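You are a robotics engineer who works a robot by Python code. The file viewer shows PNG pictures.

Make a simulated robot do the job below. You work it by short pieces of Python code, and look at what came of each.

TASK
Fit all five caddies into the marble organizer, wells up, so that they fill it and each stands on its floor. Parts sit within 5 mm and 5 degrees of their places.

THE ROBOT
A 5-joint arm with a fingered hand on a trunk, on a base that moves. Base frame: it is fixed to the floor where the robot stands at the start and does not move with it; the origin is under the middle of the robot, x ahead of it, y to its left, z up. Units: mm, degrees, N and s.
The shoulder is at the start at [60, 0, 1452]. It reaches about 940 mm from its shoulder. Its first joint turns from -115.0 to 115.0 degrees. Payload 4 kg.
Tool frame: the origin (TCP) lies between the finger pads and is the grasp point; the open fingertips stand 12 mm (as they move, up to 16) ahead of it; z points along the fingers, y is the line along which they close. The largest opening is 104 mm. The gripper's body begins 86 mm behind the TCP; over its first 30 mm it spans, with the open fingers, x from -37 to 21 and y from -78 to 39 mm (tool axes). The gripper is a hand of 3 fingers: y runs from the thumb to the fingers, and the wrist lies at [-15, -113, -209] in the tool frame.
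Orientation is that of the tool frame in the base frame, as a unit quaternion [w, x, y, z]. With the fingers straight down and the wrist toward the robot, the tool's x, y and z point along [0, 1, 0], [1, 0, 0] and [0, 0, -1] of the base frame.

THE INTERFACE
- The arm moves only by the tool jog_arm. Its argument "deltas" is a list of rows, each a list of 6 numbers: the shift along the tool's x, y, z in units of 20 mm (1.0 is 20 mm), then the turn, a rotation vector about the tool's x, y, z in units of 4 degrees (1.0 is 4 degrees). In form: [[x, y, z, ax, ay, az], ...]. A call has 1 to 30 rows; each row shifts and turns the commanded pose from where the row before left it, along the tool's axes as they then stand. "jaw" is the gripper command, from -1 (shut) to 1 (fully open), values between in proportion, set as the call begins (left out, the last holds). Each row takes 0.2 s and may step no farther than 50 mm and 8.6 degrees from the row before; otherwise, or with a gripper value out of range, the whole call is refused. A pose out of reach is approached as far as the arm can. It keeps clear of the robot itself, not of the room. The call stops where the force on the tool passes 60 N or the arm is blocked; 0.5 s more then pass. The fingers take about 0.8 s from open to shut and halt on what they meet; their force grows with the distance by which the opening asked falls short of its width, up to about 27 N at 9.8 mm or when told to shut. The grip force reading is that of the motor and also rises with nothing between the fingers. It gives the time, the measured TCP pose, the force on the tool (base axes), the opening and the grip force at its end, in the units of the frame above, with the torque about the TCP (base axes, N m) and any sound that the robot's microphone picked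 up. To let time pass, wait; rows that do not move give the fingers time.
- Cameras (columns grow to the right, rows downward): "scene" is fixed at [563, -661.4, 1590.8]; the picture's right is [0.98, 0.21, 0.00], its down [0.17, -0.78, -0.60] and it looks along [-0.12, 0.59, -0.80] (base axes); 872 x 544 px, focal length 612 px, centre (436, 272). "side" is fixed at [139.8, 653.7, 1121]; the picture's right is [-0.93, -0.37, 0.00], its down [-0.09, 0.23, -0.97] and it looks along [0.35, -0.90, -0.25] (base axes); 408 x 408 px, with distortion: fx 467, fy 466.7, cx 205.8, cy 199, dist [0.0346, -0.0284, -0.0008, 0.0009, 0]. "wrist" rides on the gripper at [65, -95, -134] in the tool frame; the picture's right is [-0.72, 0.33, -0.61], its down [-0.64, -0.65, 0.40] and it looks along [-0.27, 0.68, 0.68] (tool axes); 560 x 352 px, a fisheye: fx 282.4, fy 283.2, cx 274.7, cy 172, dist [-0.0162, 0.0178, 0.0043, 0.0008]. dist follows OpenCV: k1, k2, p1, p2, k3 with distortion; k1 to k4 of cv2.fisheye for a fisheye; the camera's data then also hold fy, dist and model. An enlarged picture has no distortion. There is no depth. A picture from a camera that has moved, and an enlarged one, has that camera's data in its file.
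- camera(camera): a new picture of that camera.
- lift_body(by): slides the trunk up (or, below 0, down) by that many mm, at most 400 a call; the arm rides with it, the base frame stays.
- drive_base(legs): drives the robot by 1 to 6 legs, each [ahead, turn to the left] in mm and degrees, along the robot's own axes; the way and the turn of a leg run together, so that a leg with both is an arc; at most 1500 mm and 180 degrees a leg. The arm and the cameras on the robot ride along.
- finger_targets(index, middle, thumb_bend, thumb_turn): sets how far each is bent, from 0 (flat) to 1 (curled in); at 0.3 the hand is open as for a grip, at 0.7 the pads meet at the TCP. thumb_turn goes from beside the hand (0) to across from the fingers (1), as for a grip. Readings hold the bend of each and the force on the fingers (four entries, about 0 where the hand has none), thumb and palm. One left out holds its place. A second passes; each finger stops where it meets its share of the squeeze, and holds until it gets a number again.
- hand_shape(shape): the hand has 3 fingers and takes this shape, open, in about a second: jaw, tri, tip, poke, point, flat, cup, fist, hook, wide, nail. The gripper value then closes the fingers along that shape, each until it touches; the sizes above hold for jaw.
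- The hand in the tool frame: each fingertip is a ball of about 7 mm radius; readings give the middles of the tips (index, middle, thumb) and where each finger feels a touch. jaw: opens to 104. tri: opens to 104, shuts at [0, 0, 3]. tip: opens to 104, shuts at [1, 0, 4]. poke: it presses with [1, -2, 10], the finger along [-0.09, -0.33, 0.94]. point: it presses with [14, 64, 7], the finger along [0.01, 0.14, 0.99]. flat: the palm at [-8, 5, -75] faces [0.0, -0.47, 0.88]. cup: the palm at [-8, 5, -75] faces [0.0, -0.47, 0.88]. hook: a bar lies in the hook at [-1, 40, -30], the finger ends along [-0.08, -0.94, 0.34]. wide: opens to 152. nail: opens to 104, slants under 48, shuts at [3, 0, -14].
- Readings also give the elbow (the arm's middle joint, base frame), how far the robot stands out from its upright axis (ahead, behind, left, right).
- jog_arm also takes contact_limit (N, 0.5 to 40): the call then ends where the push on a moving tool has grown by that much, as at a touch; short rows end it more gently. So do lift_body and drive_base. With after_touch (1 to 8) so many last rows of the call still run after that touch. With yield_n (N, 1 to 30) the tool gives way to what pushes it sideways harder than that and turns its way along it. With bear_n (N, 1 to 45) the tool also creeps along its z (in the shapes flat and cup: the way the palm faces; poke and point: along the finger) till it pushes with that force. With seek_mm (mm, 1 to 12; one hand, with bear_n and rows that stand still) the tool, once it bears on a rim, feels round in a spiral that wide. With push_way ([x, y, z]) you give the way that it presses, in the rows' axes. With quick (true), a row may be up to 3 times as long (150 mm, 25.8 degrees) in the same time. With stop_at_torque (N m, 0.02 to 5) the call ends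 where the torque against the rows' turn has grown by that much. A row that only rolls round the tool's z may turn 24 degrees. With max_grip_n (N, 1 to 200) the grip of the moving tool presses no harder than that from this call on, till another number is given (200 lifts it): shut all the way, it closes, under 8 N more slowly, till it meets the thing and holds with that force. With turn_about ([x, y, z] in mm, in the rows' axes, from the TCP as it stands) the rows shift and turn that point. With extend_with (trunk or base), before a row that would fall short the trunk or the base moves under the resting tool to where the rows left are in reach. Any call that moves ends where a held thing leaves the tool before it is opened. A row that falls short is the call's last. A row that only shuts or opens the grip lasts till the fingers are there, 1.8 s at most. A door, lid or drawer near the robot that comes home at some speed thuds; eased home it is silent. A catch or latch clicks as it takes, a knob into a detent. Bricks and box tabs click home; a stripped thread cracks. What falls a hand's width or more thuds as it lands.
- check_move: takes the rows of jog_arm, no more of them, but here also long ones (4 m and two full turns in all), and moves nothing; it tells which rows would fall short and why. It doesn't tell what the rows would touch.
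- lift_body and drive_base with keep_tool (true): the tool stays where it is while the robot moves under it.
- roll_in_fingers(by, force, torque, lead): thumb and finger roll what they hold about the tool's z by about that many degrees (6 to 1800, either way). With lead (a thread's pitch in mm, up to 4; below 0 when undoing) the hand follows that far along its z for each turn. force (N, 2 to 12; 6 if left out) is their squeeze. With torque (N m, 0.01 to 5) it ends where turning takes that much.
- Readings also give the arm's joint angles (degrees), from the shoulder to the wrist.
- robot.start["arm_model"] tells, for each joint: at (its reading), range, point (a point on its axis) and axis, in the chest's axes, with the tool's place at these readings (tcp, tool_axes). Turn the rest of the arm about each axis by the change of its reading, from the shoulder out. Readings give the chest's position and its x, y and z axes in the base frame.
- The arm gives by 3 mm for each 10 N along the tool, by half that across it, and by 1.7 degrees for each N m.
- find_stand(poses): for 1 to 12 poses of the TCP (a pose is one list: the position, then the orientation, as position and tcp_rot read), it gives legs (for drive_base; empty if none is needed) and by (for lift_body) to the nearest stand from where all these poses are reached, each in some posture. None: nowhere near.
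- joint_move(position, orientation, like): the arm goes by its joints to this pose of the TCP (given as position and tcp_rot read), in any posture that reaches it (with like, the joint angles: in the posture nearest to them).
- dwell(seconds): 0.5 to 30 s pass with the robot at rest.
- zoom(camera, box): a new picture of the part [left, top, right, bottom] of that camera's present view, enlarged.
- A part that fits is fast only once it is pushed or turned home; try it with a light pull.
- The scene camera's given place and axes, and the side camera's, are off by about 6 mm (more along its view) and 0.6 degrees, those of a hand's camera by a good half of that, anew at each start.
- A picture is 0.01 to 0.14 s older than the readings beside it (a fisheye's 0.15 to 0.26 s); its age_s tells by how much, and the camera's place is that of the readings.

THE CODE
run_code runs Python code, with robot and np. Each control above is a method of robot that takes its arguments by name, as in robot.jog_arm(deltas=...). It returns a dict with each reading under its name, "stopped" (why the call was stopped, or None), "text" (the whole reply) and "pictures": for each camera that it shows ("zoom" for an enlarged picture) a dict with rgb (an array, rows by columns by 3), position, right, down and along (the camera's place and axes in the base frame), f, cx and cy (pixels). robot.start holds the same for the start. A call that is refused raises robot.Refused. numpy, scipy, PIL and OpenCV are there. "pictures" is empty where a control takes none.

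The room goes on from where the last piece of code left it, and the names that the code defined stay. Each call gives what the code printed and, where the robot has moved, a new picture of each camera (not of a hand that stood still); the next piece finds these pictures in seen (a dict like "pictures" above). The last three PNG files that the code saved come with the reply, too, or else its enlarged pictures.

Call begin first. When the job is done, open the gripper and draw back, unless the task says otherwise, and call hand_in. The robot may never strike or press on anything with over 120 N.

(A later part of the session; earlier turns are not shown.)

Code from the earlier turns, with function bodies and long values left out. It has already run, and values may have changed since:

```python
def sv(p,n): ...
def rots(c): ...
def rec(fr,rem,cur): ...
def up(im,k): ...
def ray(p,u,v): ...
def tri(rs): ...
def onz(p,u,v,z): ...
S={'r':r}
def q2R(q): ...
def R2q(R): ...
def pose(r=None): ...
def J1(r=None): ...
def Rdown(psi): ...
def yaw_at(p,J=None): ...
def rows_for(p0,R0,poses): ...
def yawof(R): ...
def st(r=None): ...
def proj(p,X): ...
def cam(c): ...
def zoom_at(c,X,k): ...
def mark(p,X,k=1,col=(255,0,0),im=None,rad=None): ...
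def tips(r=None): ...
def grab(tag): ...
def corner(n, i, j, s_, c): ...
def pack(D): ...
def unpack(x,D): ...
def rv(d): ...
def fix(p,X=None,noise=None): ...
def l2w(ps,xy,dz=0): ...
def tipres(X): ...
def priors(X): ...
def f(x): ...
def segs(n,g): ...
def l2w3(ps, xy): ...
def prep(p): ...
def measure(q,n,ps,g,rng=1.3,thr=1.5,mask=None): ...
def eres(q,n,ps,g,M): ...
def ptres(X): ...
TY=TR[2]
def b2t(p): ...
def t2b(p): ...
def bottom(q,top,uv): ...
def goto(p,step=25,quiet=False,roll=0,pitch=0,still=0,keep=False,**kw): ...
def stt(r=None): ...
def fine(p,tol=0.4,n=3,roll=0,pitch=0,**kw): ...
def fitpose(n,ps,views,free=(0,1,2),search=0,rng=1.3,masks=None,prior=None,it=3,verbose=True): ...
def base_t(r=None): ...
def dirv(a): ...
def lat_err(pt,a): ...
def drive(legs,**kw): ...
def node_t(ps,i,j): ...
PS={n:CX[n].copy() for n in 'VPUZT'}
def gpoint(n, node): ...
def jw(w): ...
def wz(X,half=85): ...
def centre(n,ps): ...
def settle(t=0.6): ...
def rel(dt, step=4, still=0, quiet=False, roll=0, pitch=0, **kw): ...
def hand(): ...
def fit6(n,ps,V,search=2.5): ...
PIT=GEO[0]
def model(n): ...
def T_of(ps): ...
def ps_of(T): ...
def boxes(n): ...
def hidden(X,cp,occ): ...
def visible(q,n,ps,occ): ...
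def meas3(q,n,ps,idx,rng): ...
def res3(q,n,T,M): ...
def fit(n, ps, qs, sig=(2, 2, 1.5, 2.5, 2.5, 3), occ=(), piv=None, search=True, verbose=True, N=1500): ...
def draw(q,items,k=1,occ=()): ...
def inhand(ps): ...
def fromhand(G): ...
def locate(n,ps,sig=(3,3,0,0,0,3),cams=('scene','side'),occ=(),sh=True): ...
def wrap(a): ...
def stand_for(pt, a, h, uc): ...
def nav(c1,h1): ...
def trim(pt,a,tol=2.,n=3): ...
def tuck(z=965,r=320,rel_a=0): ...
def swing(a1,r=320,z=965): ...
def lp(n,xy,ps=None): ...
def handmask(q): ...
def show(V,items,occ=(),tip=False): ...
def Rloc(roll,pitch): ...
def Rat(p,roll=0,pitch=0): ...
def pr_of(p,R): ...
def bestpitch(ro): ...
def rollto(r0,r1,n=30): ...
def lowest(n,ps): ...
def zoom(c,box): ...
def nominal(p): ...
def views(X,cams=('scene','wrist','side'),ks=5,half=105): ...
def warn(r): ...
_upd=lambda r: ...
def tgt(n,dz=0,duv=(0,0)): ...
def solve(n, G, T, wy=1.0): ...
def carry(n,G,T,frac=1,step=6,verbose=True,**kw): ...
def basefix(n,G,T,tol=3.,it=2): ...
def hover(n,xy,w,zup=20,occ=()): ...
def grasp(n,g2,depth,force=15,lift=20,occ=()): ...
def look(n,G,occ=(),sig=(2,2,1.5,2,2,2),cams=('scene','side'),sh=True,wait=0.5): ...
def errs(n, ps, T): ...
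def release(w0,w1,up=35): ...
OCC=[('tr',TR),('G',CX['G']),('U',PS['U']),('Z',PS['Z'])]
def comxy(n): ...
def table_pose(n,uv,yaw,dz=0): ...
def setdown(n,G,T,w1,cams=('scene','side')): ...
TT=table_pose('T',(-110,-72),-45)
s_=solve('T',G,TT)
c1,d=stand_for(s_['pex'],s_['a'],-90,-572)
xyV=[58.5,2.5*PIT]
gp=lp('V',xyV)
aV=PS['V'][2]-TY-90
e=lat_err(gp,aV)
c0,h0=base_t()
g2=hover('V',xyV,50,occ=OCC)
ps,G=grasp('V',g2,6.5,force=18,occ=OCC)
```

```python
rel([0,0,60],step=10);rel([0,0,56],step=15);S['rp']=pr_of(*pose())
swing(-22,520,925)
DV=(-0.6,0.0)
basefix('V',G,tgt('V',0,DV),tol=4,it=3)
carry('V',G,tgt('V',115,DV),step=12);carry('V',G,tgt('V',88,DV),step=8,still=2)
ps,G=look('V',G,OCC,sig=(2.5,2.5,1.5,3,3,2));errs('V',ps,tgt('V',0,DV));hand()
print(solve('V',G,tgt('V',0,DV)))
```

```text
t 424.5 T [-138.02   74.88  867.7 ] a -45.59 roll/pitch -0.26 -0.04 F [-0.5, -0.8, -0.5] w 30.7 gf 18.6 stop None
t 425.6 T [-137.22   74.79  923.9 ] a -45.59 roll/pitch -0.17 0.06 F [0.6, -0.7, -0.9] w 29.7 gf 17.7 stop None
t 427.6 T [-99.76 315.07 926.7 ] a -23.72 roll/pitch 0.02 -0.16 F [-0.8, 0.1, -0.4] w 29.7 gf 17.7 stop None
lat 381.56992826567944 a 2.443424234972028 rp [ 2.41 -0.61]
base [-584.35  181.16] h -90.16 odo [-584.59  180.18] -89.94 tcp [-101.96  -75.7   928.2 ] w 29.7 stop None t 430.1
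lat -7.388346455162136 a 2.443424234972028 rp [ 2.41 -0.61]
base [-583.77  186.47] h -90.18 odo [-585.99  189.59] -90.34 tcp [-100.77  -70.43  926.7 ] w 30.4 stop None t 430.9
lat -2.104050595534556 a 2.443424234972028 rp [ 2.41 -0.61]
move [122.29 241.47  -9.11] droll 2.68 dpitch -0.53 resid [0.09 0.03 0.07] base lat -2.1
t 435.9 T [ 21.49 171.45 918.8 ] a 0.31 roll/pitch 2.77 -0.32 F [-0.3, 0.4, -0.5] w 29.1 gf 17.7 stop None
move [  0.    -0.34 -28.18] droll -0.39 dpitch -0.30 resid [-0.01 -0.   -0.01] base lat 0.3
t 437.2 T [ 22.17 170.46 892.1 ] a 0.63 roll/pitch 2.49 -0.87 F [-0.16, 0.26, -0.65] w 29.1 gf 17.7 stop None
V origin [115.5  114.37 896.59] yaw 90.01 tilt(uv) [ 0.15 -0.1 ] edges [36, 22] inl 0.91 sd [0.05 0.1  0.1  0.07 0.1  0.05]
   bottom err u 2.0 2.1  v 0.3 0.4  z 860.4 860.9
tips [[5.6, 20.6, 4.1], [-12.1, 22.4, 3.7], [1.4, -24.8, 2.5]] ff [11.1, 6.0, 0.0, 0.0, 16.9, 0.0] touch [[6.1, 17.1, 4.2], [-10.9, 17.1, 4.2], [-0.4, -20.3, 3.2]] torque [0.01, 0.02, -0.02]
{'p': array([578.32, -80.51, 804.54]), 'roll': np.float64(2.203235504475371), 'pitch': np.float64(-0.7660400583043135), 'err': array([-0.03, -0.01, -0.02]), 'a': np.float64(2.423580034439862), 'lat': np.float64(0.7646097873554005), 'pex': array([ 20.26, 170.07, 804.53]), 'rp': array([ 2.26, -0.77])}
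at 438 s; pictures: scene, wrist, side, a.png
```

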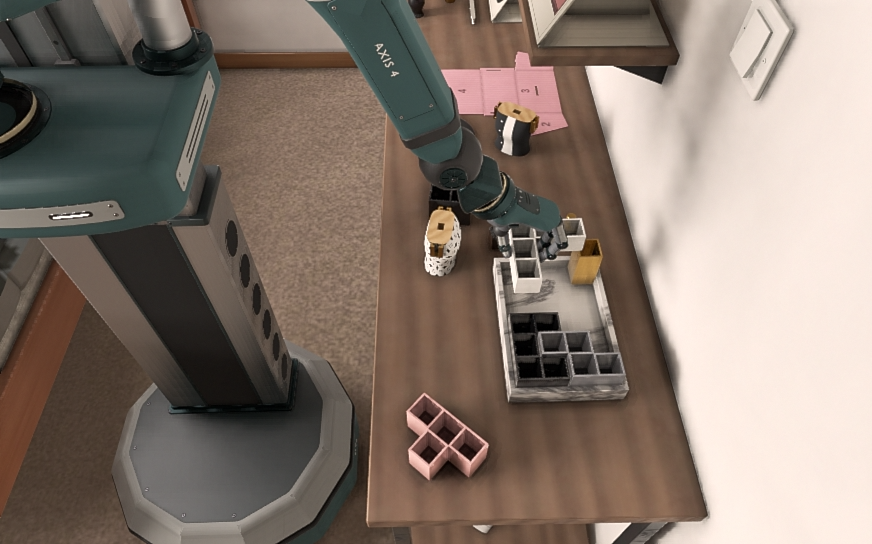

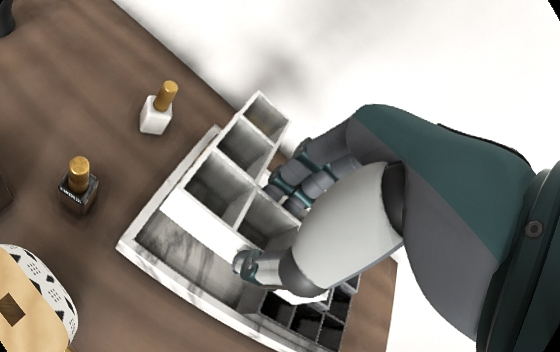

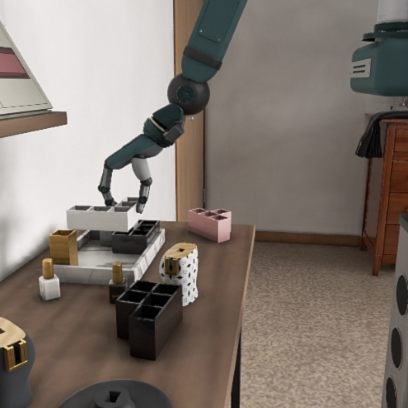

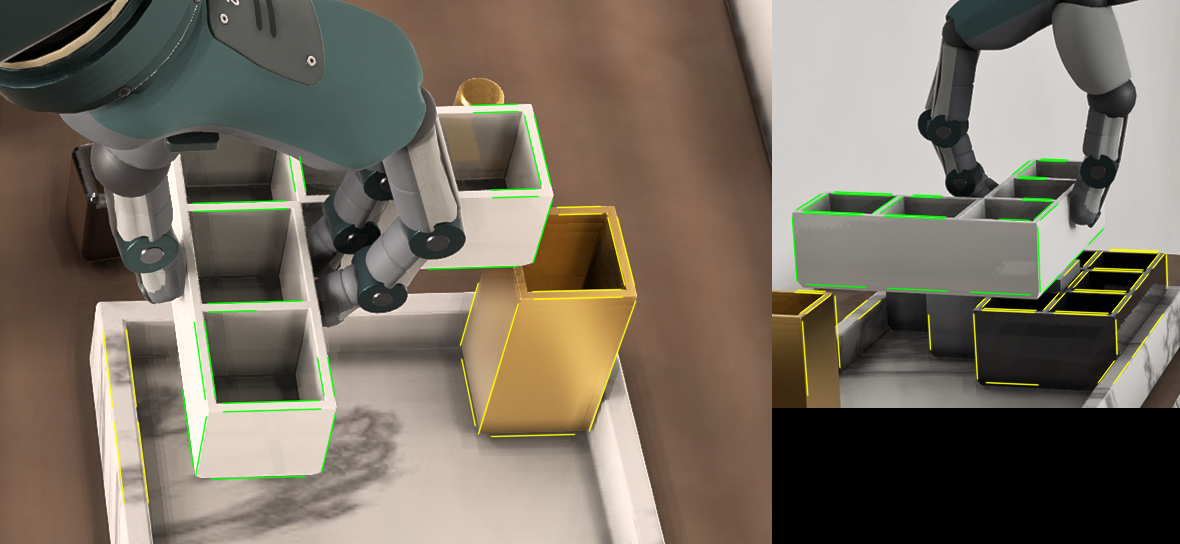

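```python
carry('V',G,tgt('V',84,(-3.5,1.5)),step=2,still=1)
r=rel([0,0,-36],step=2.5,contact_limit=2.5,still=2)
ps,G=look('V',G,OCC,sig=(1.5,1.5,1.5,1.5,1.5,1.5),sh=False);errs('V',ps,tgt('V',0,DV))
if not r['stopped']:
    r=carry('V',G,tgt('V',24,(-2,0.8)),step=2,contact_limit=2.5,still=2)
    ps,G=look('V',G,OCC,sig=(1.5,1.5,1.5,1.5,1.5,1.5));errs('V',ps,tgt('V',0,DV));hand()
```

```text
move [-4.88  1.21 -3.58] droll -0.18 dpitch 0.10 resid [0.04 0.01 0.03] base lat -0.9
t 439.2 T [ 17.03 171.72 886.  ] a 1.20 roll/pitch 2.12 -0.75 F [0.1, -0.7, -1.0] w 29.1 gf 18.0 stop None
t 442.7 T [ 17.47 170.58 850.1 ] a 0.95 roll/pitch 1.85 -0.73 F [-0.34, 0.23, -0.96] w 29.1 gf 18.2 stop None
V origin [111.5  115.14 856.15] yaw 90.44 tilt(uv) [-0.2  -0.02] edges [34, 25] inl 0.91 sd [0.05 0.11 0.12 0.1  0.12 0.06]
   bottom err u -2.9 -2.0  v 0.0 0.9  z 819.7 820.1
move [  1.04   0.46 -22.93] droll 0.42 dpitch 0.01 resid [0.05 0.02 0.04] base lat -1.3
t 446.2 T [ 19.2  173.04 827.  ] a 0.63 roll/pitch 2.26 -0.69 F [0.01, -0.12, -1.55] w 29.1 gf 18.4 stop None
V origin [112.36 116.57 832.26] yaw 90.31 tilt(uv) [0.29 0.27] edges [31, 24] inl 0.80 sd [0.08 0.19 0.2  0.13 0.16 0.08]
   bottom err u -1.9 -1.3  v 2.0 2.6  z 796.6 797.4
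tips [[5.6, 20.6, 4.1], [-9.7, 21.9, 4.3], [1.1, -24.9, 2.6]] ff [11.6, 6.2, 0.0, 0.0, 17.8, 0.0] touch [[5.6, 16.9, 4.6], [-10.1, 16.4, 4.2], [1.1, -20.4, 3.0]] torque [-0.02, 0.04, 0.01]
at 447 s; pictures: scene, wrist, side, a.png
```

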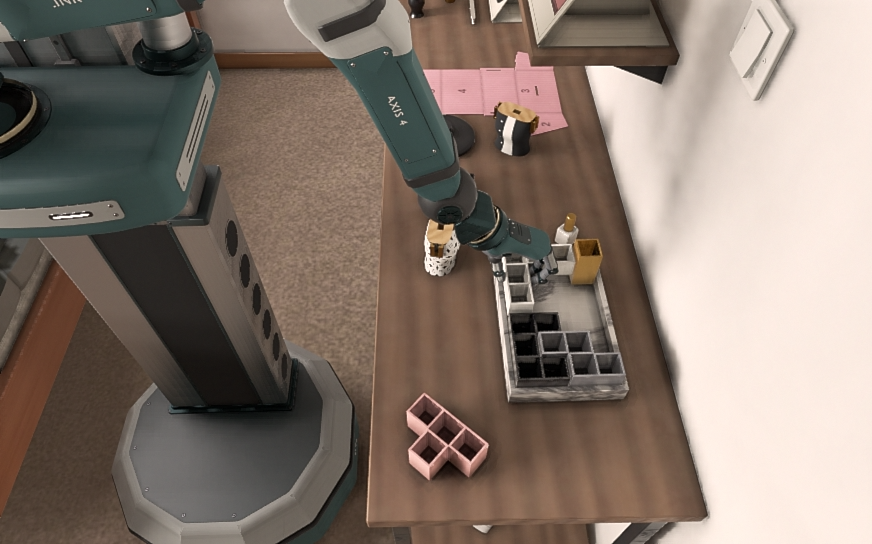

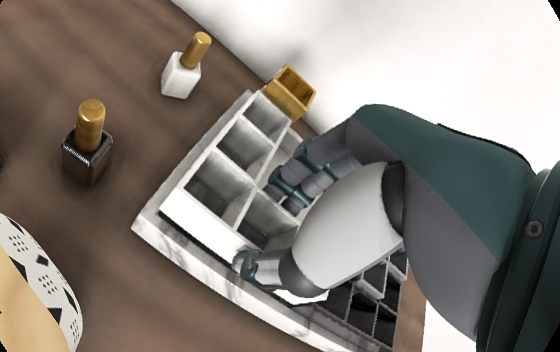

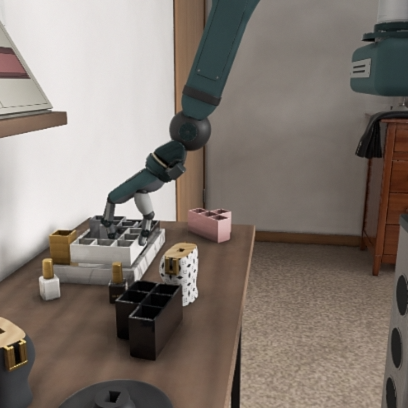

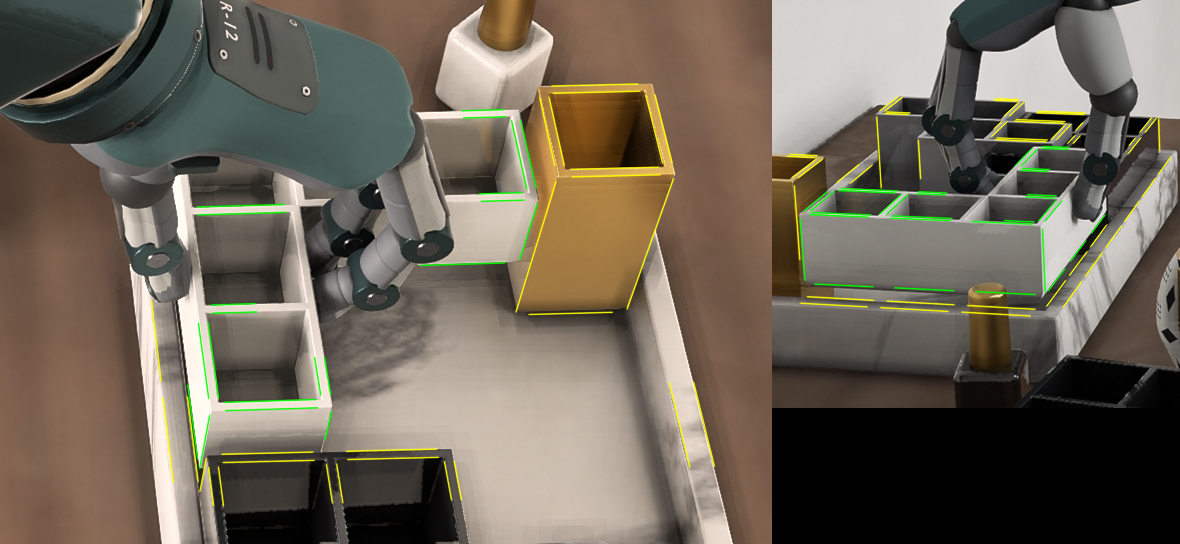

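```python
rel([1.2,-2.3,-1],step=1,still=2,contact_limit=2.5)
ps,G=look('V',G,OCC,sig=(1.2,1.2,1.2,1,1,1),sh=False);E=errs('V',ps,tgt('V',0,DV));m=E.mean(0)
r=rel([-m[0]*.8,-m[1]*.8,-14],step=1.2,contact_limit=2.5,still=2)
ps,G=look('V',G,OCC,sig=(1.2,1.2,1.2,1,1,1));E=errs('V',ps,tgt('V',0,DV));hand()
```

```text
t 447.9 T [ 20.6  169.92 825.3 ] a 0.47 roll/pitch 2.11 -0.76 F [0.15, 0.62, -0.85] w 29.1 gf 17.9 stop None
V origin [113.56 113.79 831.11] yaw 90.16 tilt(uv) [0.19 0.25] edges [31, 24] inl 0.82 sd [0.07 0.2  0.2  0.13 0.15 0.07]
   bottom err u -0.4 -0.1  v -0.5 -0.2  z 795.4 796.0
t 451.4 T [ 21.77 168.81 813.6 ] a 0.47 roll/pitch 2.12 -0.75 F [-0.13, -0.02, -0.85] w 29.1 gf 18.0 stop None
V origin [114.24 113.86 818.46] yaw 90.01 tilt(uv) [0.17 0.01] edges [28, 29] inl 0.86 sd [0.06 0.1  0.09 0.1  0.09 0.06]
   bottom err u 0.7 0.7  v -0.2 -0.1  z 782.5 782.8
tips [[5.6, 20.6, 4.1], [-9.7, 21.9, 4.3], [1.1, -24.9, 2.6]] ff [11.6, 6.2, 0.0, 0.0, 17.8, 0.0] touch [[5.7, 16.4, 3.4], [-10.5, 16.9, 4.0], [0.3, -19.9, 3.2]] torque [-0.01, 0.03, -0.02]
at 452 s; pictures: scene, wrist, side, a.png
```

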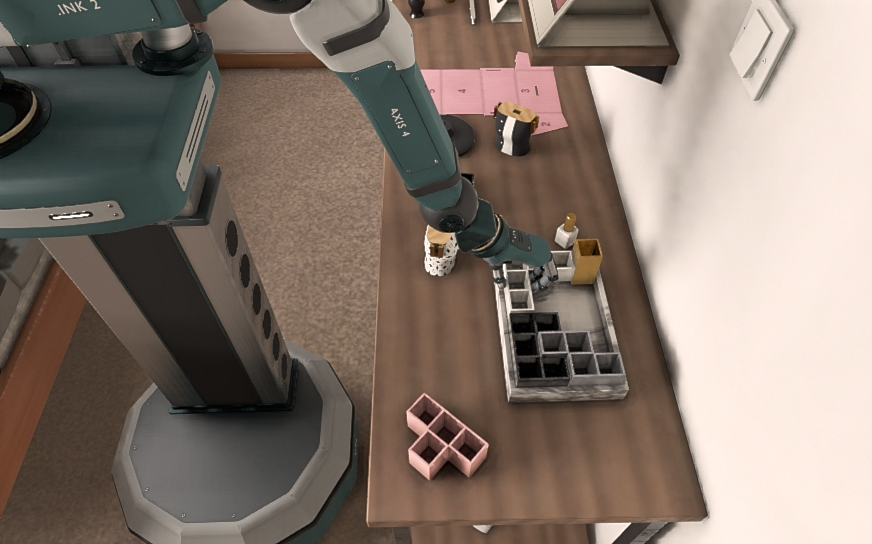

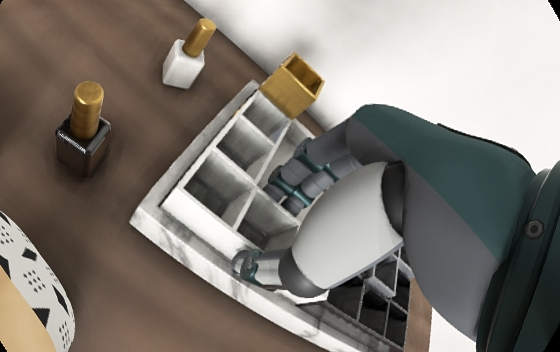

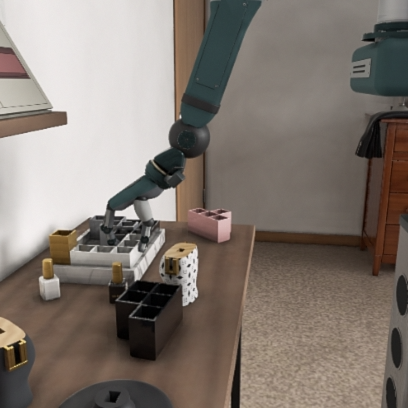

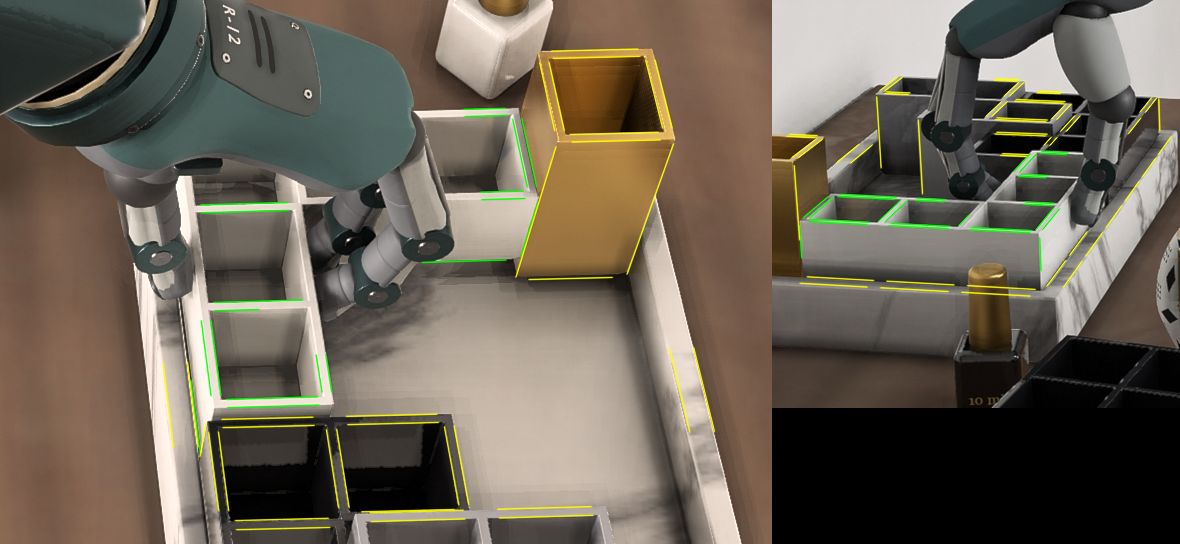

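```python
r=rel([-1.4,1.2,-9.5],step=1,contact_limit=2.5,still=2);hand()
ps,G=look('V',G,OCC,sig=(1.2,1.2,1.2,1,1,1),sh=False);E=errs('V',ps,tgt('V'));m=E.mean(0)
rel([-1.8-m[0],1.8-m[1],0],step=.7,contact_limit=2.5,still=2)
ps,G=look('V',G,OCC,sig=(1.2,1.2,1.2,1,1,1),sh=False);E=errs('V',ps,tgt('V'));stt()
if ps[3]<815:
    r=release(37,46)
    if not r['stopped']:
        rel([-20,0,90],step=20);goto(t2b([-110,40,950]));S['rp']=(0,0);settle()
        PS['V']=locate('V',tgt('V'),sig=(1.5,1.5,.7,.5,.5,1),occ=OCC);errs('V',PS['V'],tgt('V'))
```

```text
t 454.7 T [ 19.41 171.34 804.5 ] a 0.63 roll/pitch 2.11 -0.76 F [-0.3, -0.1, -1.6] w 29.3 gf 18.0 stop stopped in row 11: the force on the tool changed by as much as was asked; the commanded pose now lies on the row's line, as far along as the tool got
tips [[5.6, 22.5, 4.5], [-9.7, 21.9, 4.3], [1.1, -24.9, 2.6]] ff [10.7, 6.9, 0.1, 0.1, 17.4, 0.0] touch [[5.7, 17.5, 3.9], [-9.2, 17.3, 4.2], [0.8, -20.2, 3.2]] torque [-0.04, 0.03, 0.01]
V origin [112.83 114.26 809.64] yaw 89.39 tilt(uv) [-0.37  0.38] edges [32, 28] inl 0.83 sd [0.06 0.11 0.11 0.12 0.09 0.06]
   bottom err u -1.5 -0.3  v -0.1 1.1  z 772.9 774.4
t 456.4 T [ 19.55 171.51 804.1 ] a 0.63 roll/pitch 2.15 -0.60 F [-0.1, -1.0, 0.7] w 29.3 gf 18.0 stop stopped in row 3: the force on the tool changed by as much as was asked; the commanded pose now lies on the row's line, as far along as the tool got
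V origin [113.19 114.75 809.35] yaw 89.60 tilt(uv) [-0.56  0.48] edges [30, 29] inl 0.83 sd [0.06 0.1  0.09 0.11 0.09 0.06]
   bottom err u -1.2 -0.4  v 0.3 1.1  z 772.2 774.3
t 456.9 T [ 19.57 171.61 804.1 ] a 0.63 roll/pitch 2.15 -0.60 F [-0.01, -1.2, 0.53] w 29.3 gf 18.0 stop None
t 459.5 T [ 20.06 171.49 804.7 ] a 0.63 roll/pitch 2.53 -0.71 F [0.16, 0.08, 0.26] w 43.8 gf 0.1 stop None
t 462.3 T [ 19.87 171.13 838.1 ] a 0.63 roll/pitch 2.53 -0.71 F [0.6, -0.3, -0.3] w 43.8 gf 0.1 stop None
t 463.8 T [ -2.58 172.81 928.1 ] a 0.72 roll/pitch 2.64 -0.80 F [-1.1, 0.4, -0.6] w 43.8 gf 0.0 stop None
t 465.6 T [-105.38   39.1   950.4 ] a -12.20 roll/pitch 0.27 -0.00 F [-0.5, 0.1, -0.4] w 43.8 gf 0.0 stop None
V origin [113.71 115.   808.14] yaw 89.96 tilt(uv) [-0.02  0.16] edges [65, 42] inl 0.84 sd [0.04 0.05 0.06 0.08 0.08 0.05]
   bottom err u -0.5 -0.4  v 0.9 1.0  z 772.1 772.5
at 466 s; pictures: scene, wrist, side, a.png
```

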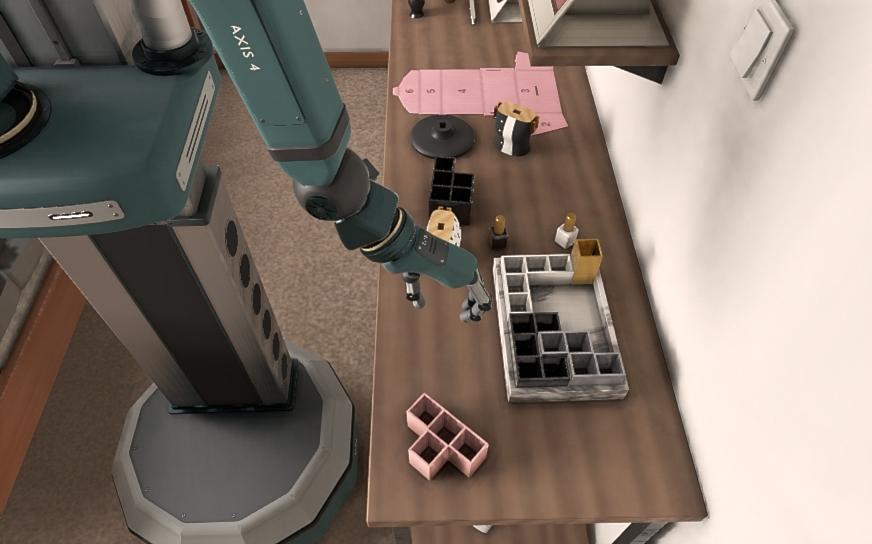

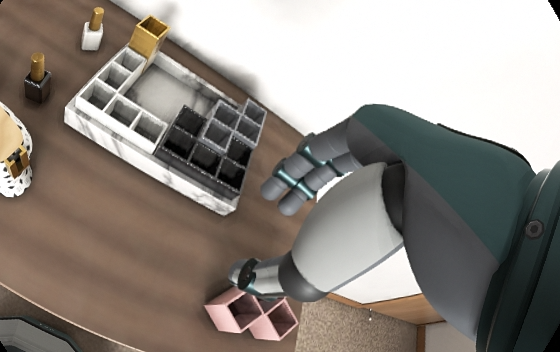

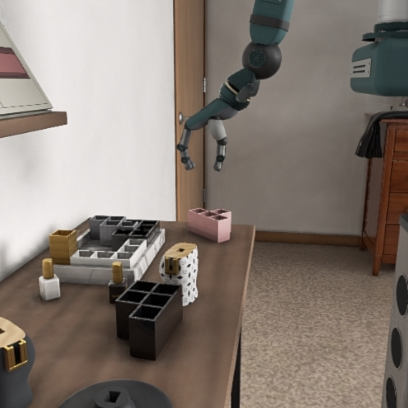

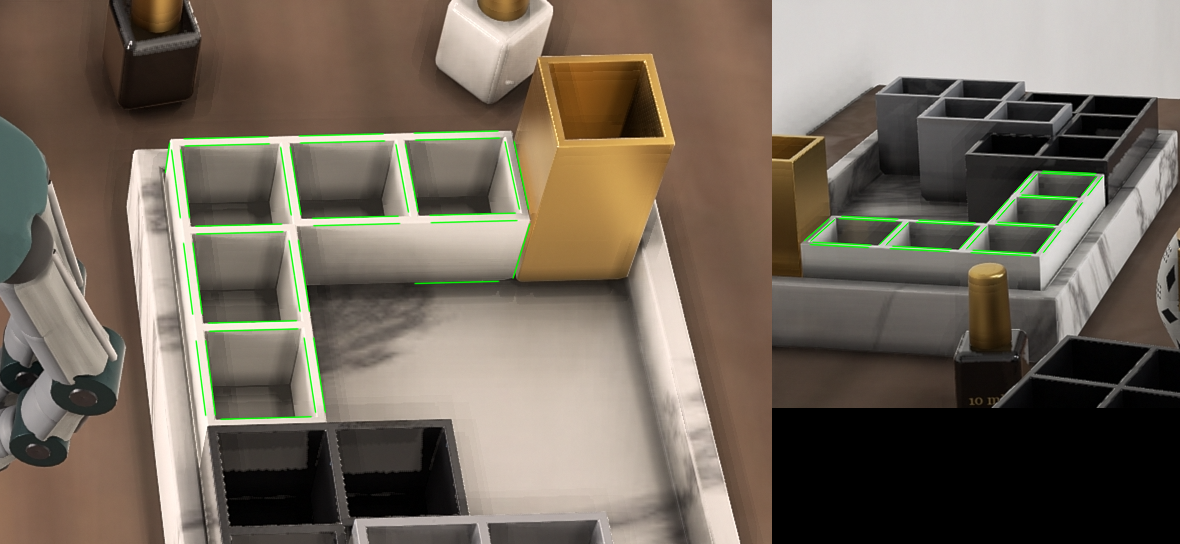

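```python
OCC.append(('V',PS['V']))
PS['P']=locate('P',PS['P'],sig=(1,1,0,0,0,1),sh=False)[:4]
xyP=[PIT,51];gp=lp('P',xyP);aP=PS['P'][2]-TY;e=lat_err(gp,aP);print(gp,aP,e)
c0,h0=base_t();drive([[-e/(dirv(h0)@dirv(aP+90)),0]]);trim(gp,aP,tol=3)
goto(t2b(gp+[0,0,120]),jaw=jw(89))
g2=hover('P',xyP,89,occ=OCC);hand()
```

```text
P origin [-117.19  345.76  820.28] yaw -8.18 tilt(uv) [0. 0.] edges [68, 68] inl 0.83 sd [0.03 0.05 0.   0.   0.   0.05]
[-72.28 390.83 820.28] -8.175180519297088 -316.87657945550217
base [-582.2   515.72] h -90.26 odo [-586.04  515.63] -90.04 tcp [-104.79  364.79  950.5 ] w 43.8 stop None t 468.4
base [-583.15  506.38] h -90.25 odo [-585.35  505.79] -90.34 tcp [-105.53  357.55  950.  ] w 43.8 stop None t 469.1
lateral -2.4970659207322363 bearing there -7.896764440835039
t 469.9 T [-71.06 389.89 942.9 ] a -7.90 roll/pitch -0.00 -0.00 F [-0.2, -0.2, 0.5] w 90.7 gf 0.0 stop None
t 473.4 T [-71.48 390.3  836.2 ] a -7.90 roll/pitch -0.00 -0.00 F [-0.02, 0.07, -0.11] w 90.7 gf 0.0 stop None
P origin [-116.52  345.41  820.28] yaw -8.18 tilt(uv) [0. 0.] edges [47] inl 0.72 sd [0.05 0.05 0.   0.   0.   0.08]
P origin [-117.3   345.82  820.28] yaw -8.25 tilt(uv) [0. 0.] edges [69] inl 0.82 sd [0.04 0.07 0.   0.   0.   0.06]
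to go [ -0.47   0.36 -15.92]
tips [[5.9, 51.6, 4.4], [-10.8, 52.2, 4.1], [-0.1, -53.4, 2.5]] ff [0.0, 0.0, 0.0, 0.0, 0.0, 0.1] touch None torque [0.0, -0.01, -0.02]
at 473 s; pictures: scene, wrist, side, a.png
```

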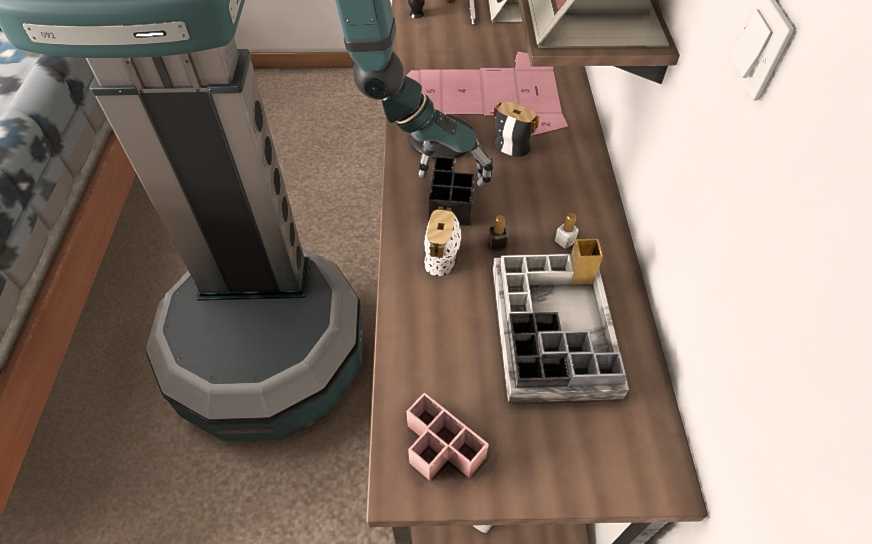

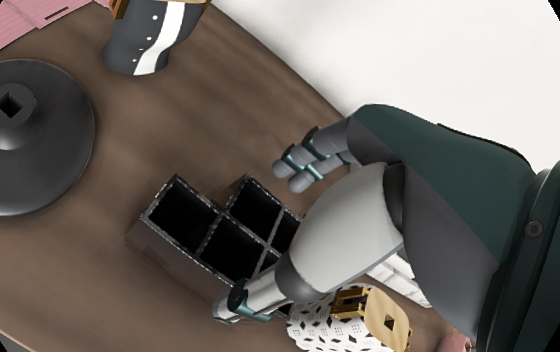

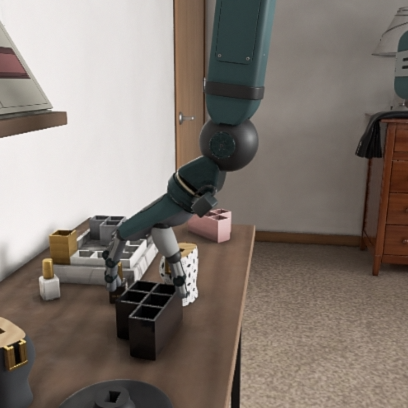

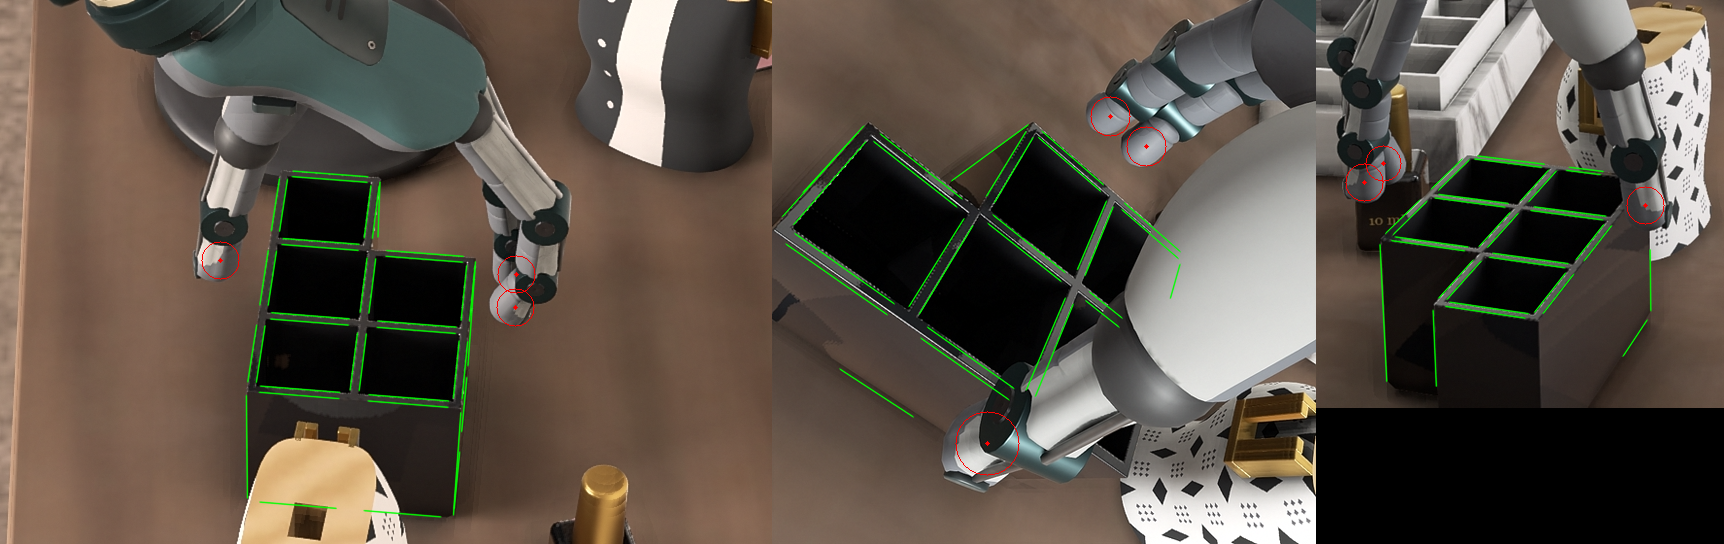

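```python
ps,G=grasp('P',g2,9,force=20,occ=OCC)
```

```text
t 476.9 T [-72.56 392.21 811.9 ] a -7.90 roll/pitch -0.00 -0.00 F [-0.02, -0.12, 0.13] w 90.7 gf 0.1 stop None
t 480.5 T [-72.53 392.31 811.7 ] a -7.90 roll/pitch -0.00 -0.00 F [0.36, -0.41, 0.27] w 71.3 gf 20.3 stop None
tips [[6.2, 40.7, 3.8], [-10.5, 40.9, 3.5], [-1.1, -42.6, 3.3]] ff [11.8, 6.9, 0.1, 0.0, 18.7, 0.0] touch [[6.6, 36.6, 3.5], [-10.4, 37.7, 3.9], [-0.3, -37.9, 2.2]] torque [0.01, 0.02, 0.0]
t 482.3 T [-73.28 391.36 833.5 ] a -7.90 roll/pitch -0.01 -0.16 F [0.7, 0.0, -0.5] w 71.3 gf 20.5 stop None
P origin [-118.73  345.84  841.61] yaw -7.86 tilt(uv) [-0.26  0.1 ] edges [52, 46] inl 0.81 sd [0.04 0.05 0.03 0.06 0.1  0.06]
tips [[6.2, 40.7, 3.8], [-10.5, 40.9, 3.5], [-1.1, -42.6, 3.3]] ff [11.9, 6.9, 0.0, 0.0, 18.9, 0.1] touch [[5.9, 36.3, 4.2], [-11.2, 36.9, 3.9], [-0.1, -38.6, 3.7]] torque [0.01, 0.0, 0.01]
in hand [-51.35 -38.66  -8.41] (np.float64(781.0321214187181), np.float64(781.3417946785137), np.float64(781.6109832803481))
at 483 s; pictures: scene, wrist, side, a.png
```

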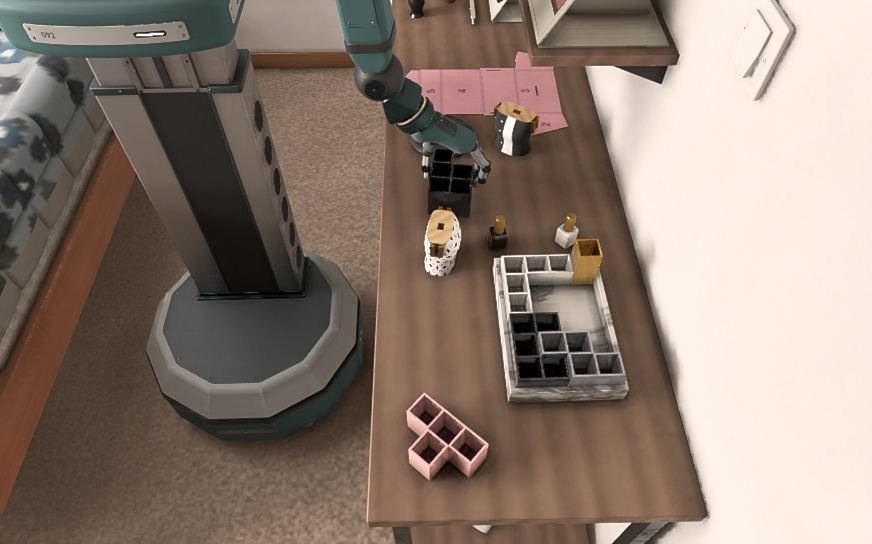

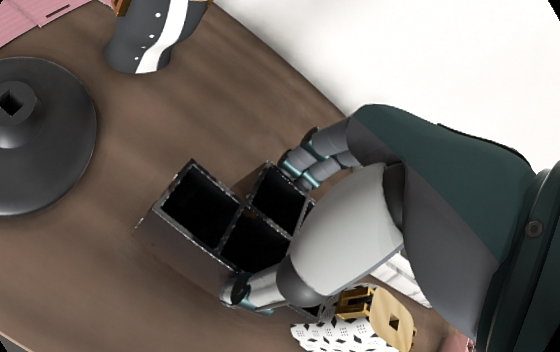

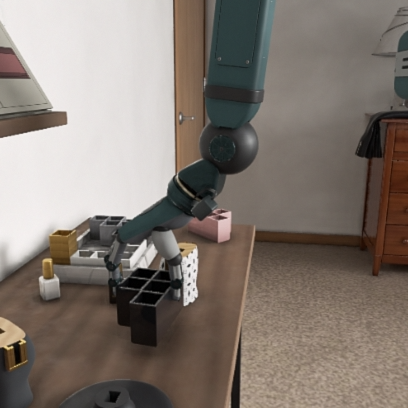

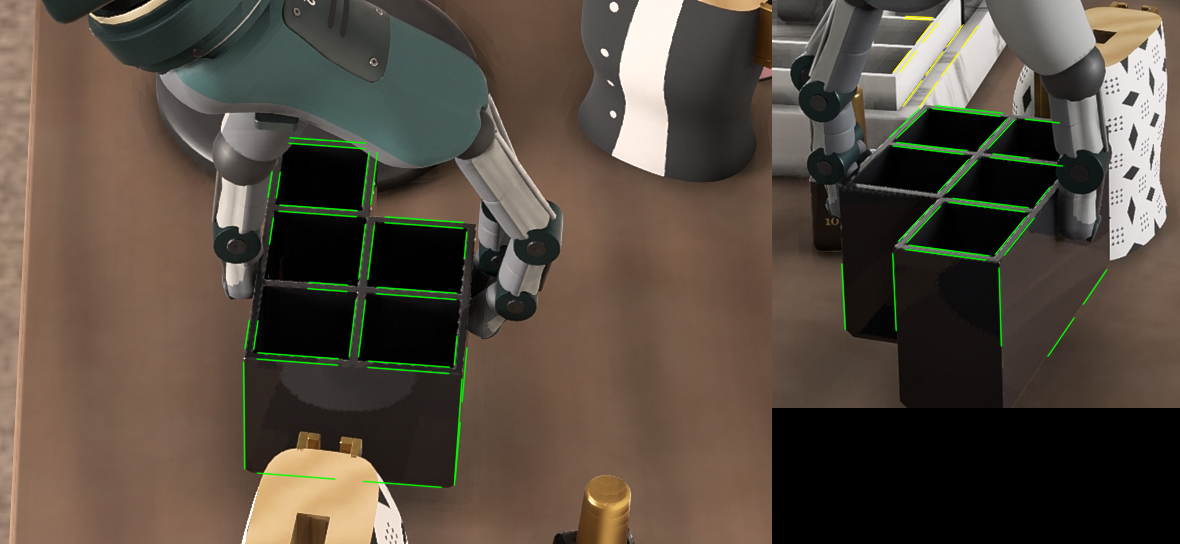

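```python
rel([0,0,60],step=8);rel([-15,0,55],step=12);print(lowest('P',fromhand(G)))
TP=table_pose('P',(-112,85),-45)
s_=solve('P',G,TP);p=b2t(pose()[0]);rel([s_['pex'][0]-p[0],-s_['lat']*0+(-300),0],step=15)
basefix('P',G,TP,tol=10)
carry('P',G,table_pose('P',(-112,85),-45,135),step=12)
PS['P']=setdown('P',G,TP,86)
goto(t2b([-160,230,970]));S['rp']=(0,0);settle()
PS['P']=locate('P',PS['P'],occ=OCC)[:4]
```

```text
t 484.8 T [-71.34 391.71 891.7 ] a -7.83 roll/pitch 0.13 -0.08 F [0.9, 0.0, -0.8] w 71.3 gf 20.6 stop None
t 486.2 T [-85.84 391.76 947.6 ] a -8.07 roll/pitch -0.41 -0.07 F [0.3, -0.3, -1.5] w 71.3 gf 20.2 stop None
(np.float64(895.1560809115246), np.float64(895.746163860064), np.float64(896.1999983099561))
t 490.8 T [-108.3    92.01  945.4 ] a -38.40 roll/pitch -0.16 0.06 F [0.3, -0.1, -2.1] w 71.3 gf 19.7 stop None
lat -59.8190382190189 a -44.686794832874746 rp [ 0.45 -0.06]
base [-582.86  591.76] h -90.29 odo [-581.87  592.03] -90.34 tcp [-108.23  173.94  947.1 ] w 71.2 stop None t 492.4
lat -0.11768948907417176 a -44.686794832874746 rp [ 0.45 -0.06]
move [  0.74 -90.75  -0.23] droll 0.62 dpitch -0.12 resid [ 0. -0.  0.] base lat -0.1
t 494.3 T [-108.24   85.51  947.  ] a -45.08 roll/pitch 0.54 0.34 F [0.4, -1.3, -0.3] w 71.2 gf 20.1 stop None
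move [  0.76  -2.32 -25.13] droll -0.11 dpitch -0.40 resid [-0.01  0.   -0.  ] base lat 0.2
t 495.1 T [-107.49   81.41  922.6 ] a -45.18 roll/pitch 0.21 -0.47 F [0.1, -0.1, -1.6] w 71.0 gf 20.4 stop None
move [  0.01   1.78 -85.73] droll 0.22 dpitch 0.41 resid [-0.01  0.01 -0.01] base lat 0.3
t 497.7 T [-107.24   84.54  834.6 ] a -45.08 roll/pitch 0.54 0.34 F [-0.1, -0.1, -1.9] w 71.0 gf 20.1 stop None
P origin [-173.57   74.77  842.18] yaw -45.04 tilt(uv) [ 1.12 -1.89] edges [32, 12] inl 0.68 sd [0.09 0.16 0.16 0.22 0.21 0.1 ]
t 499.5 T [-104.64   82.98  815.4 ] a -42.16 roll/pitch -2.69 0.65 F [-0.8, -0.1, -0.9] w 71.0 gf 20.0 stop None
(np.float64(763.7248711067568), np.float64(763.9583861362647), np.float64(764.2437846749383))
t 501.4 T [-104.85   82.52  810.3 ] a -42.16 roll/pitch -2.62 0.49 F [-0.8, -0.6, 0.5] w 70.9 gf 20.3 stop stopped in row 6: the force on the tool changed by as much as was asked; the commanded pose now lies on the row's line, as far along as the tool got
t 503.6 T [-104.73   82.59  810.1 ] a -42.16 roll/pitch -2.69 0.65 F [0.07, 0.05, 0.02] w 86.8 gf 0.2 stop None
t 506.5 T [-103.11   83.74  845.5 ] a -42.16 roll/pitch -2.69 0.66 F [-0.6, 0.1, 0.5] w 86.8 gf 0.1 stop None
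t 508.2 T [-105.02   82.25  956.9 ] a -42.16 roll/pitch -2.95 0.61 F [-1.0, -0.7, -0.1] w 86.8 gf 0.0 stop None
t 510.0 T [-158.58  230.31  970.2 ] a -37.41 roll/pitch 0.37 -0.28 F [0.6, -1.5, -0.8] w 86.8 gf 0.0 stop None
P origin [-170.62   71.13  820.  ] yaw -42.29 tilt(uv) [0. 0.] edges [69, 42] inl 0.75 sd [0.04 0.04 0.   0.   0.   0.06]
at 511 s; pictures: scene, wrist, side, a.png
```

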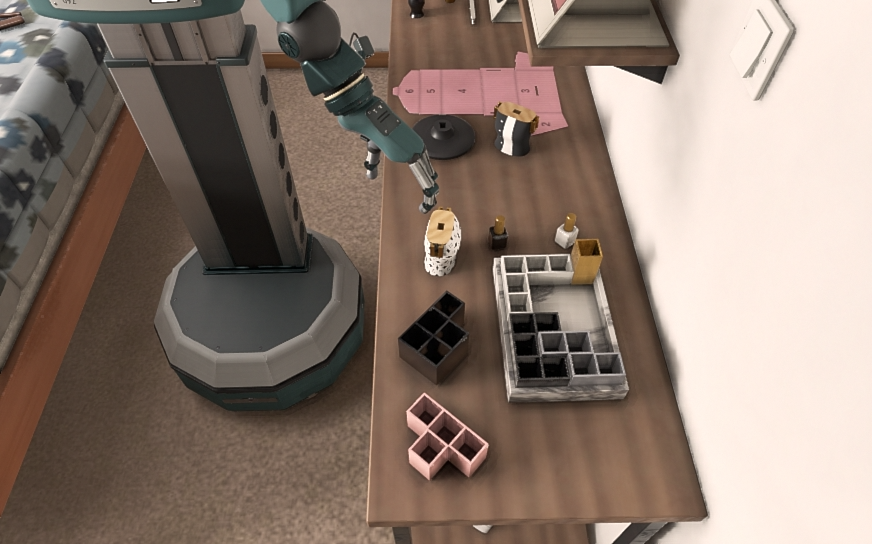

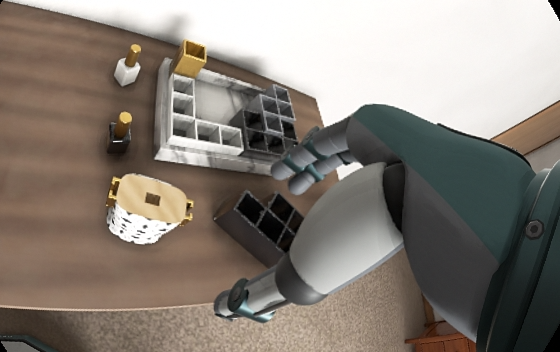

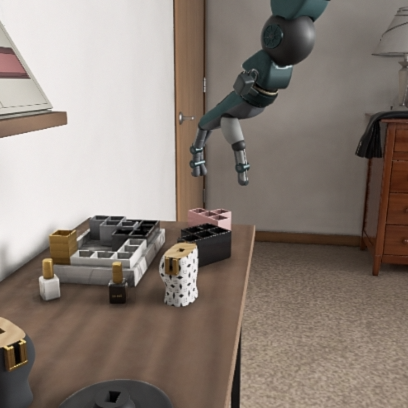

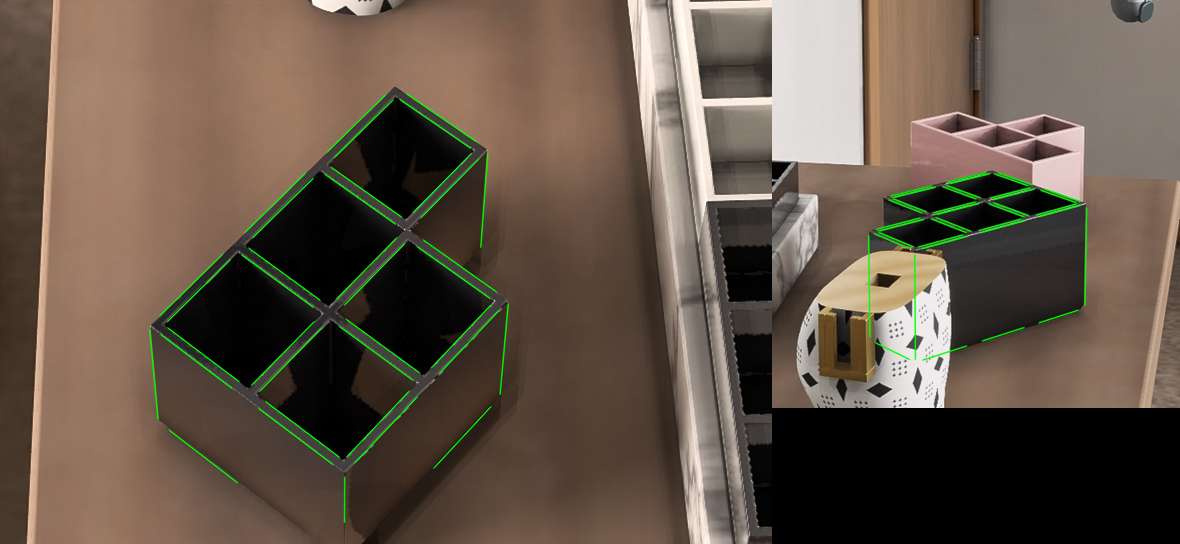

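```python
PS['T']=locate('T',PS['T'],sig=(1,1,0,0,0,1),cams=('scene',),sh=False)[:4]
swing(-15,490,965)
xyT=[57,56];gp=lp('T',xyT);aT=PS['T'][2]-TY+90
c1,d=stand_for(gp,aT,-56,-572);print(gp,aT,c1,d)
nav([-580,20],-90);nav(c1,-56);trim(gp,aT,tol=3)
swing(aT+1.5,540,950)
goto(t2b(gp+[0,0,110]),jaw=jw(51));print(S['r']['joint angles'])
g2=hover('T',xyT,51,occ=OCC+[('P',PS['P'])]);hand()
```

```text
T origin [-184.73  -68.56  814.  ] yaw -42.97 tilt(uv) [0. 0.] edges [66] inl 0.90 sd [0.04 0.04 0.   0.   0.   0.06]
t 512.3 T [-109.15  405.49  963.6 ] a -16.82 roll/pitch -0.01 0.16 F [-0.5, 0.1, 0.8] w 86.8 gf 0.0 stop None
[-104.85  -66.43  814.  ] 47.0306472459078 [-572.   -504.47] 652.4588176822656
base [-582.08  591.98] h -89.74 odo [-581.89  591.93] -89.84 tcp [-108.32  410.12  966.  ] w 86.8 stop None t 512.9
base [-585.05   25.05] h -90.90 odo [-582.29   20.36] -90.84 tcp [-112.82 -166.42  965.4 ] w 86.8 stop None t 516.2
base [-585.12   23.53] h -88.63 odo [-583.41   25.47] -88.74 tcp [-107.52 -149.8   965.1 ] w 86.8 stop None t 517.1
base [-566.69 -516.1 ] h -87.48 odo [-566.21 -514.98] -87.54 tcp [ -85.6  -679.37  965.5 ] w 86.8 stop None t 520.3
base [-566.25 -516.83] h -55.20 odo [-566.26 -513.94] -55.34 tcp [ -73.22 -398.47  966.3 ] w 86.8 stop None t 522.3
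base [-575.89 -505.31] h -55.23 odo [-577.46 -506.26] -55.34 tcp [ -80.65 -386.77  965.2 ] w 86.8 stop None t 523.4
lateral 2.09768189552163 bearing there 46.8471290095428
t 525.7 T [-182.46 -150.21  950.2 ] a 46.82 roll/pitch 0.10 -0.22 F [0.7, -0.5, 0.5] w 86.8 gf 0.0 stop None
t 527.2 T [-107.61  -65.57  922.6 ] a 46.93 roll/pitch 0.55 0.09 F [-0.1, 0.1, 0.1] w 48.7 gf 0.0 stop None
[-102.5, 62.1, 0.0, 85.1, 0.0, -4.1, 0.4]
t 530.8 T [-105.14  -65.97  829.2 ] a 47.07 roll/pitch -0.00 -0.00 F [-0.04, -0.15, -0.04] w 49.8 gf 0.0 stop None
T origin [-186.21  -69.76  814.  ] yaw -42.75 tilt(uv) [0. 0.] edges [43] inl 0.61 sd [0.07 0.09 0.   0.   0.   0.13]
T origin [-184.74  -68.27  814.  ] yaw -43.07 tilt(uv) [0. 0.] edges [32] inl 0.80 sd [0.09 0.12 0.   0.   0.   0.17]
to go [ -0.46  -0.91 -15.2 ]
tips [[6.0, 32.7, 4.4], [-11.1, 32.0, 4.0], [-0.1, -32.8, 3.0]] ff [0.0, 0.1, 0.1, 0.1, 0.1, 0.0] touch None torque [-0.02, -0.03, -0.03]
at 531 s; pictures: scene, wrist, side, a.png
```

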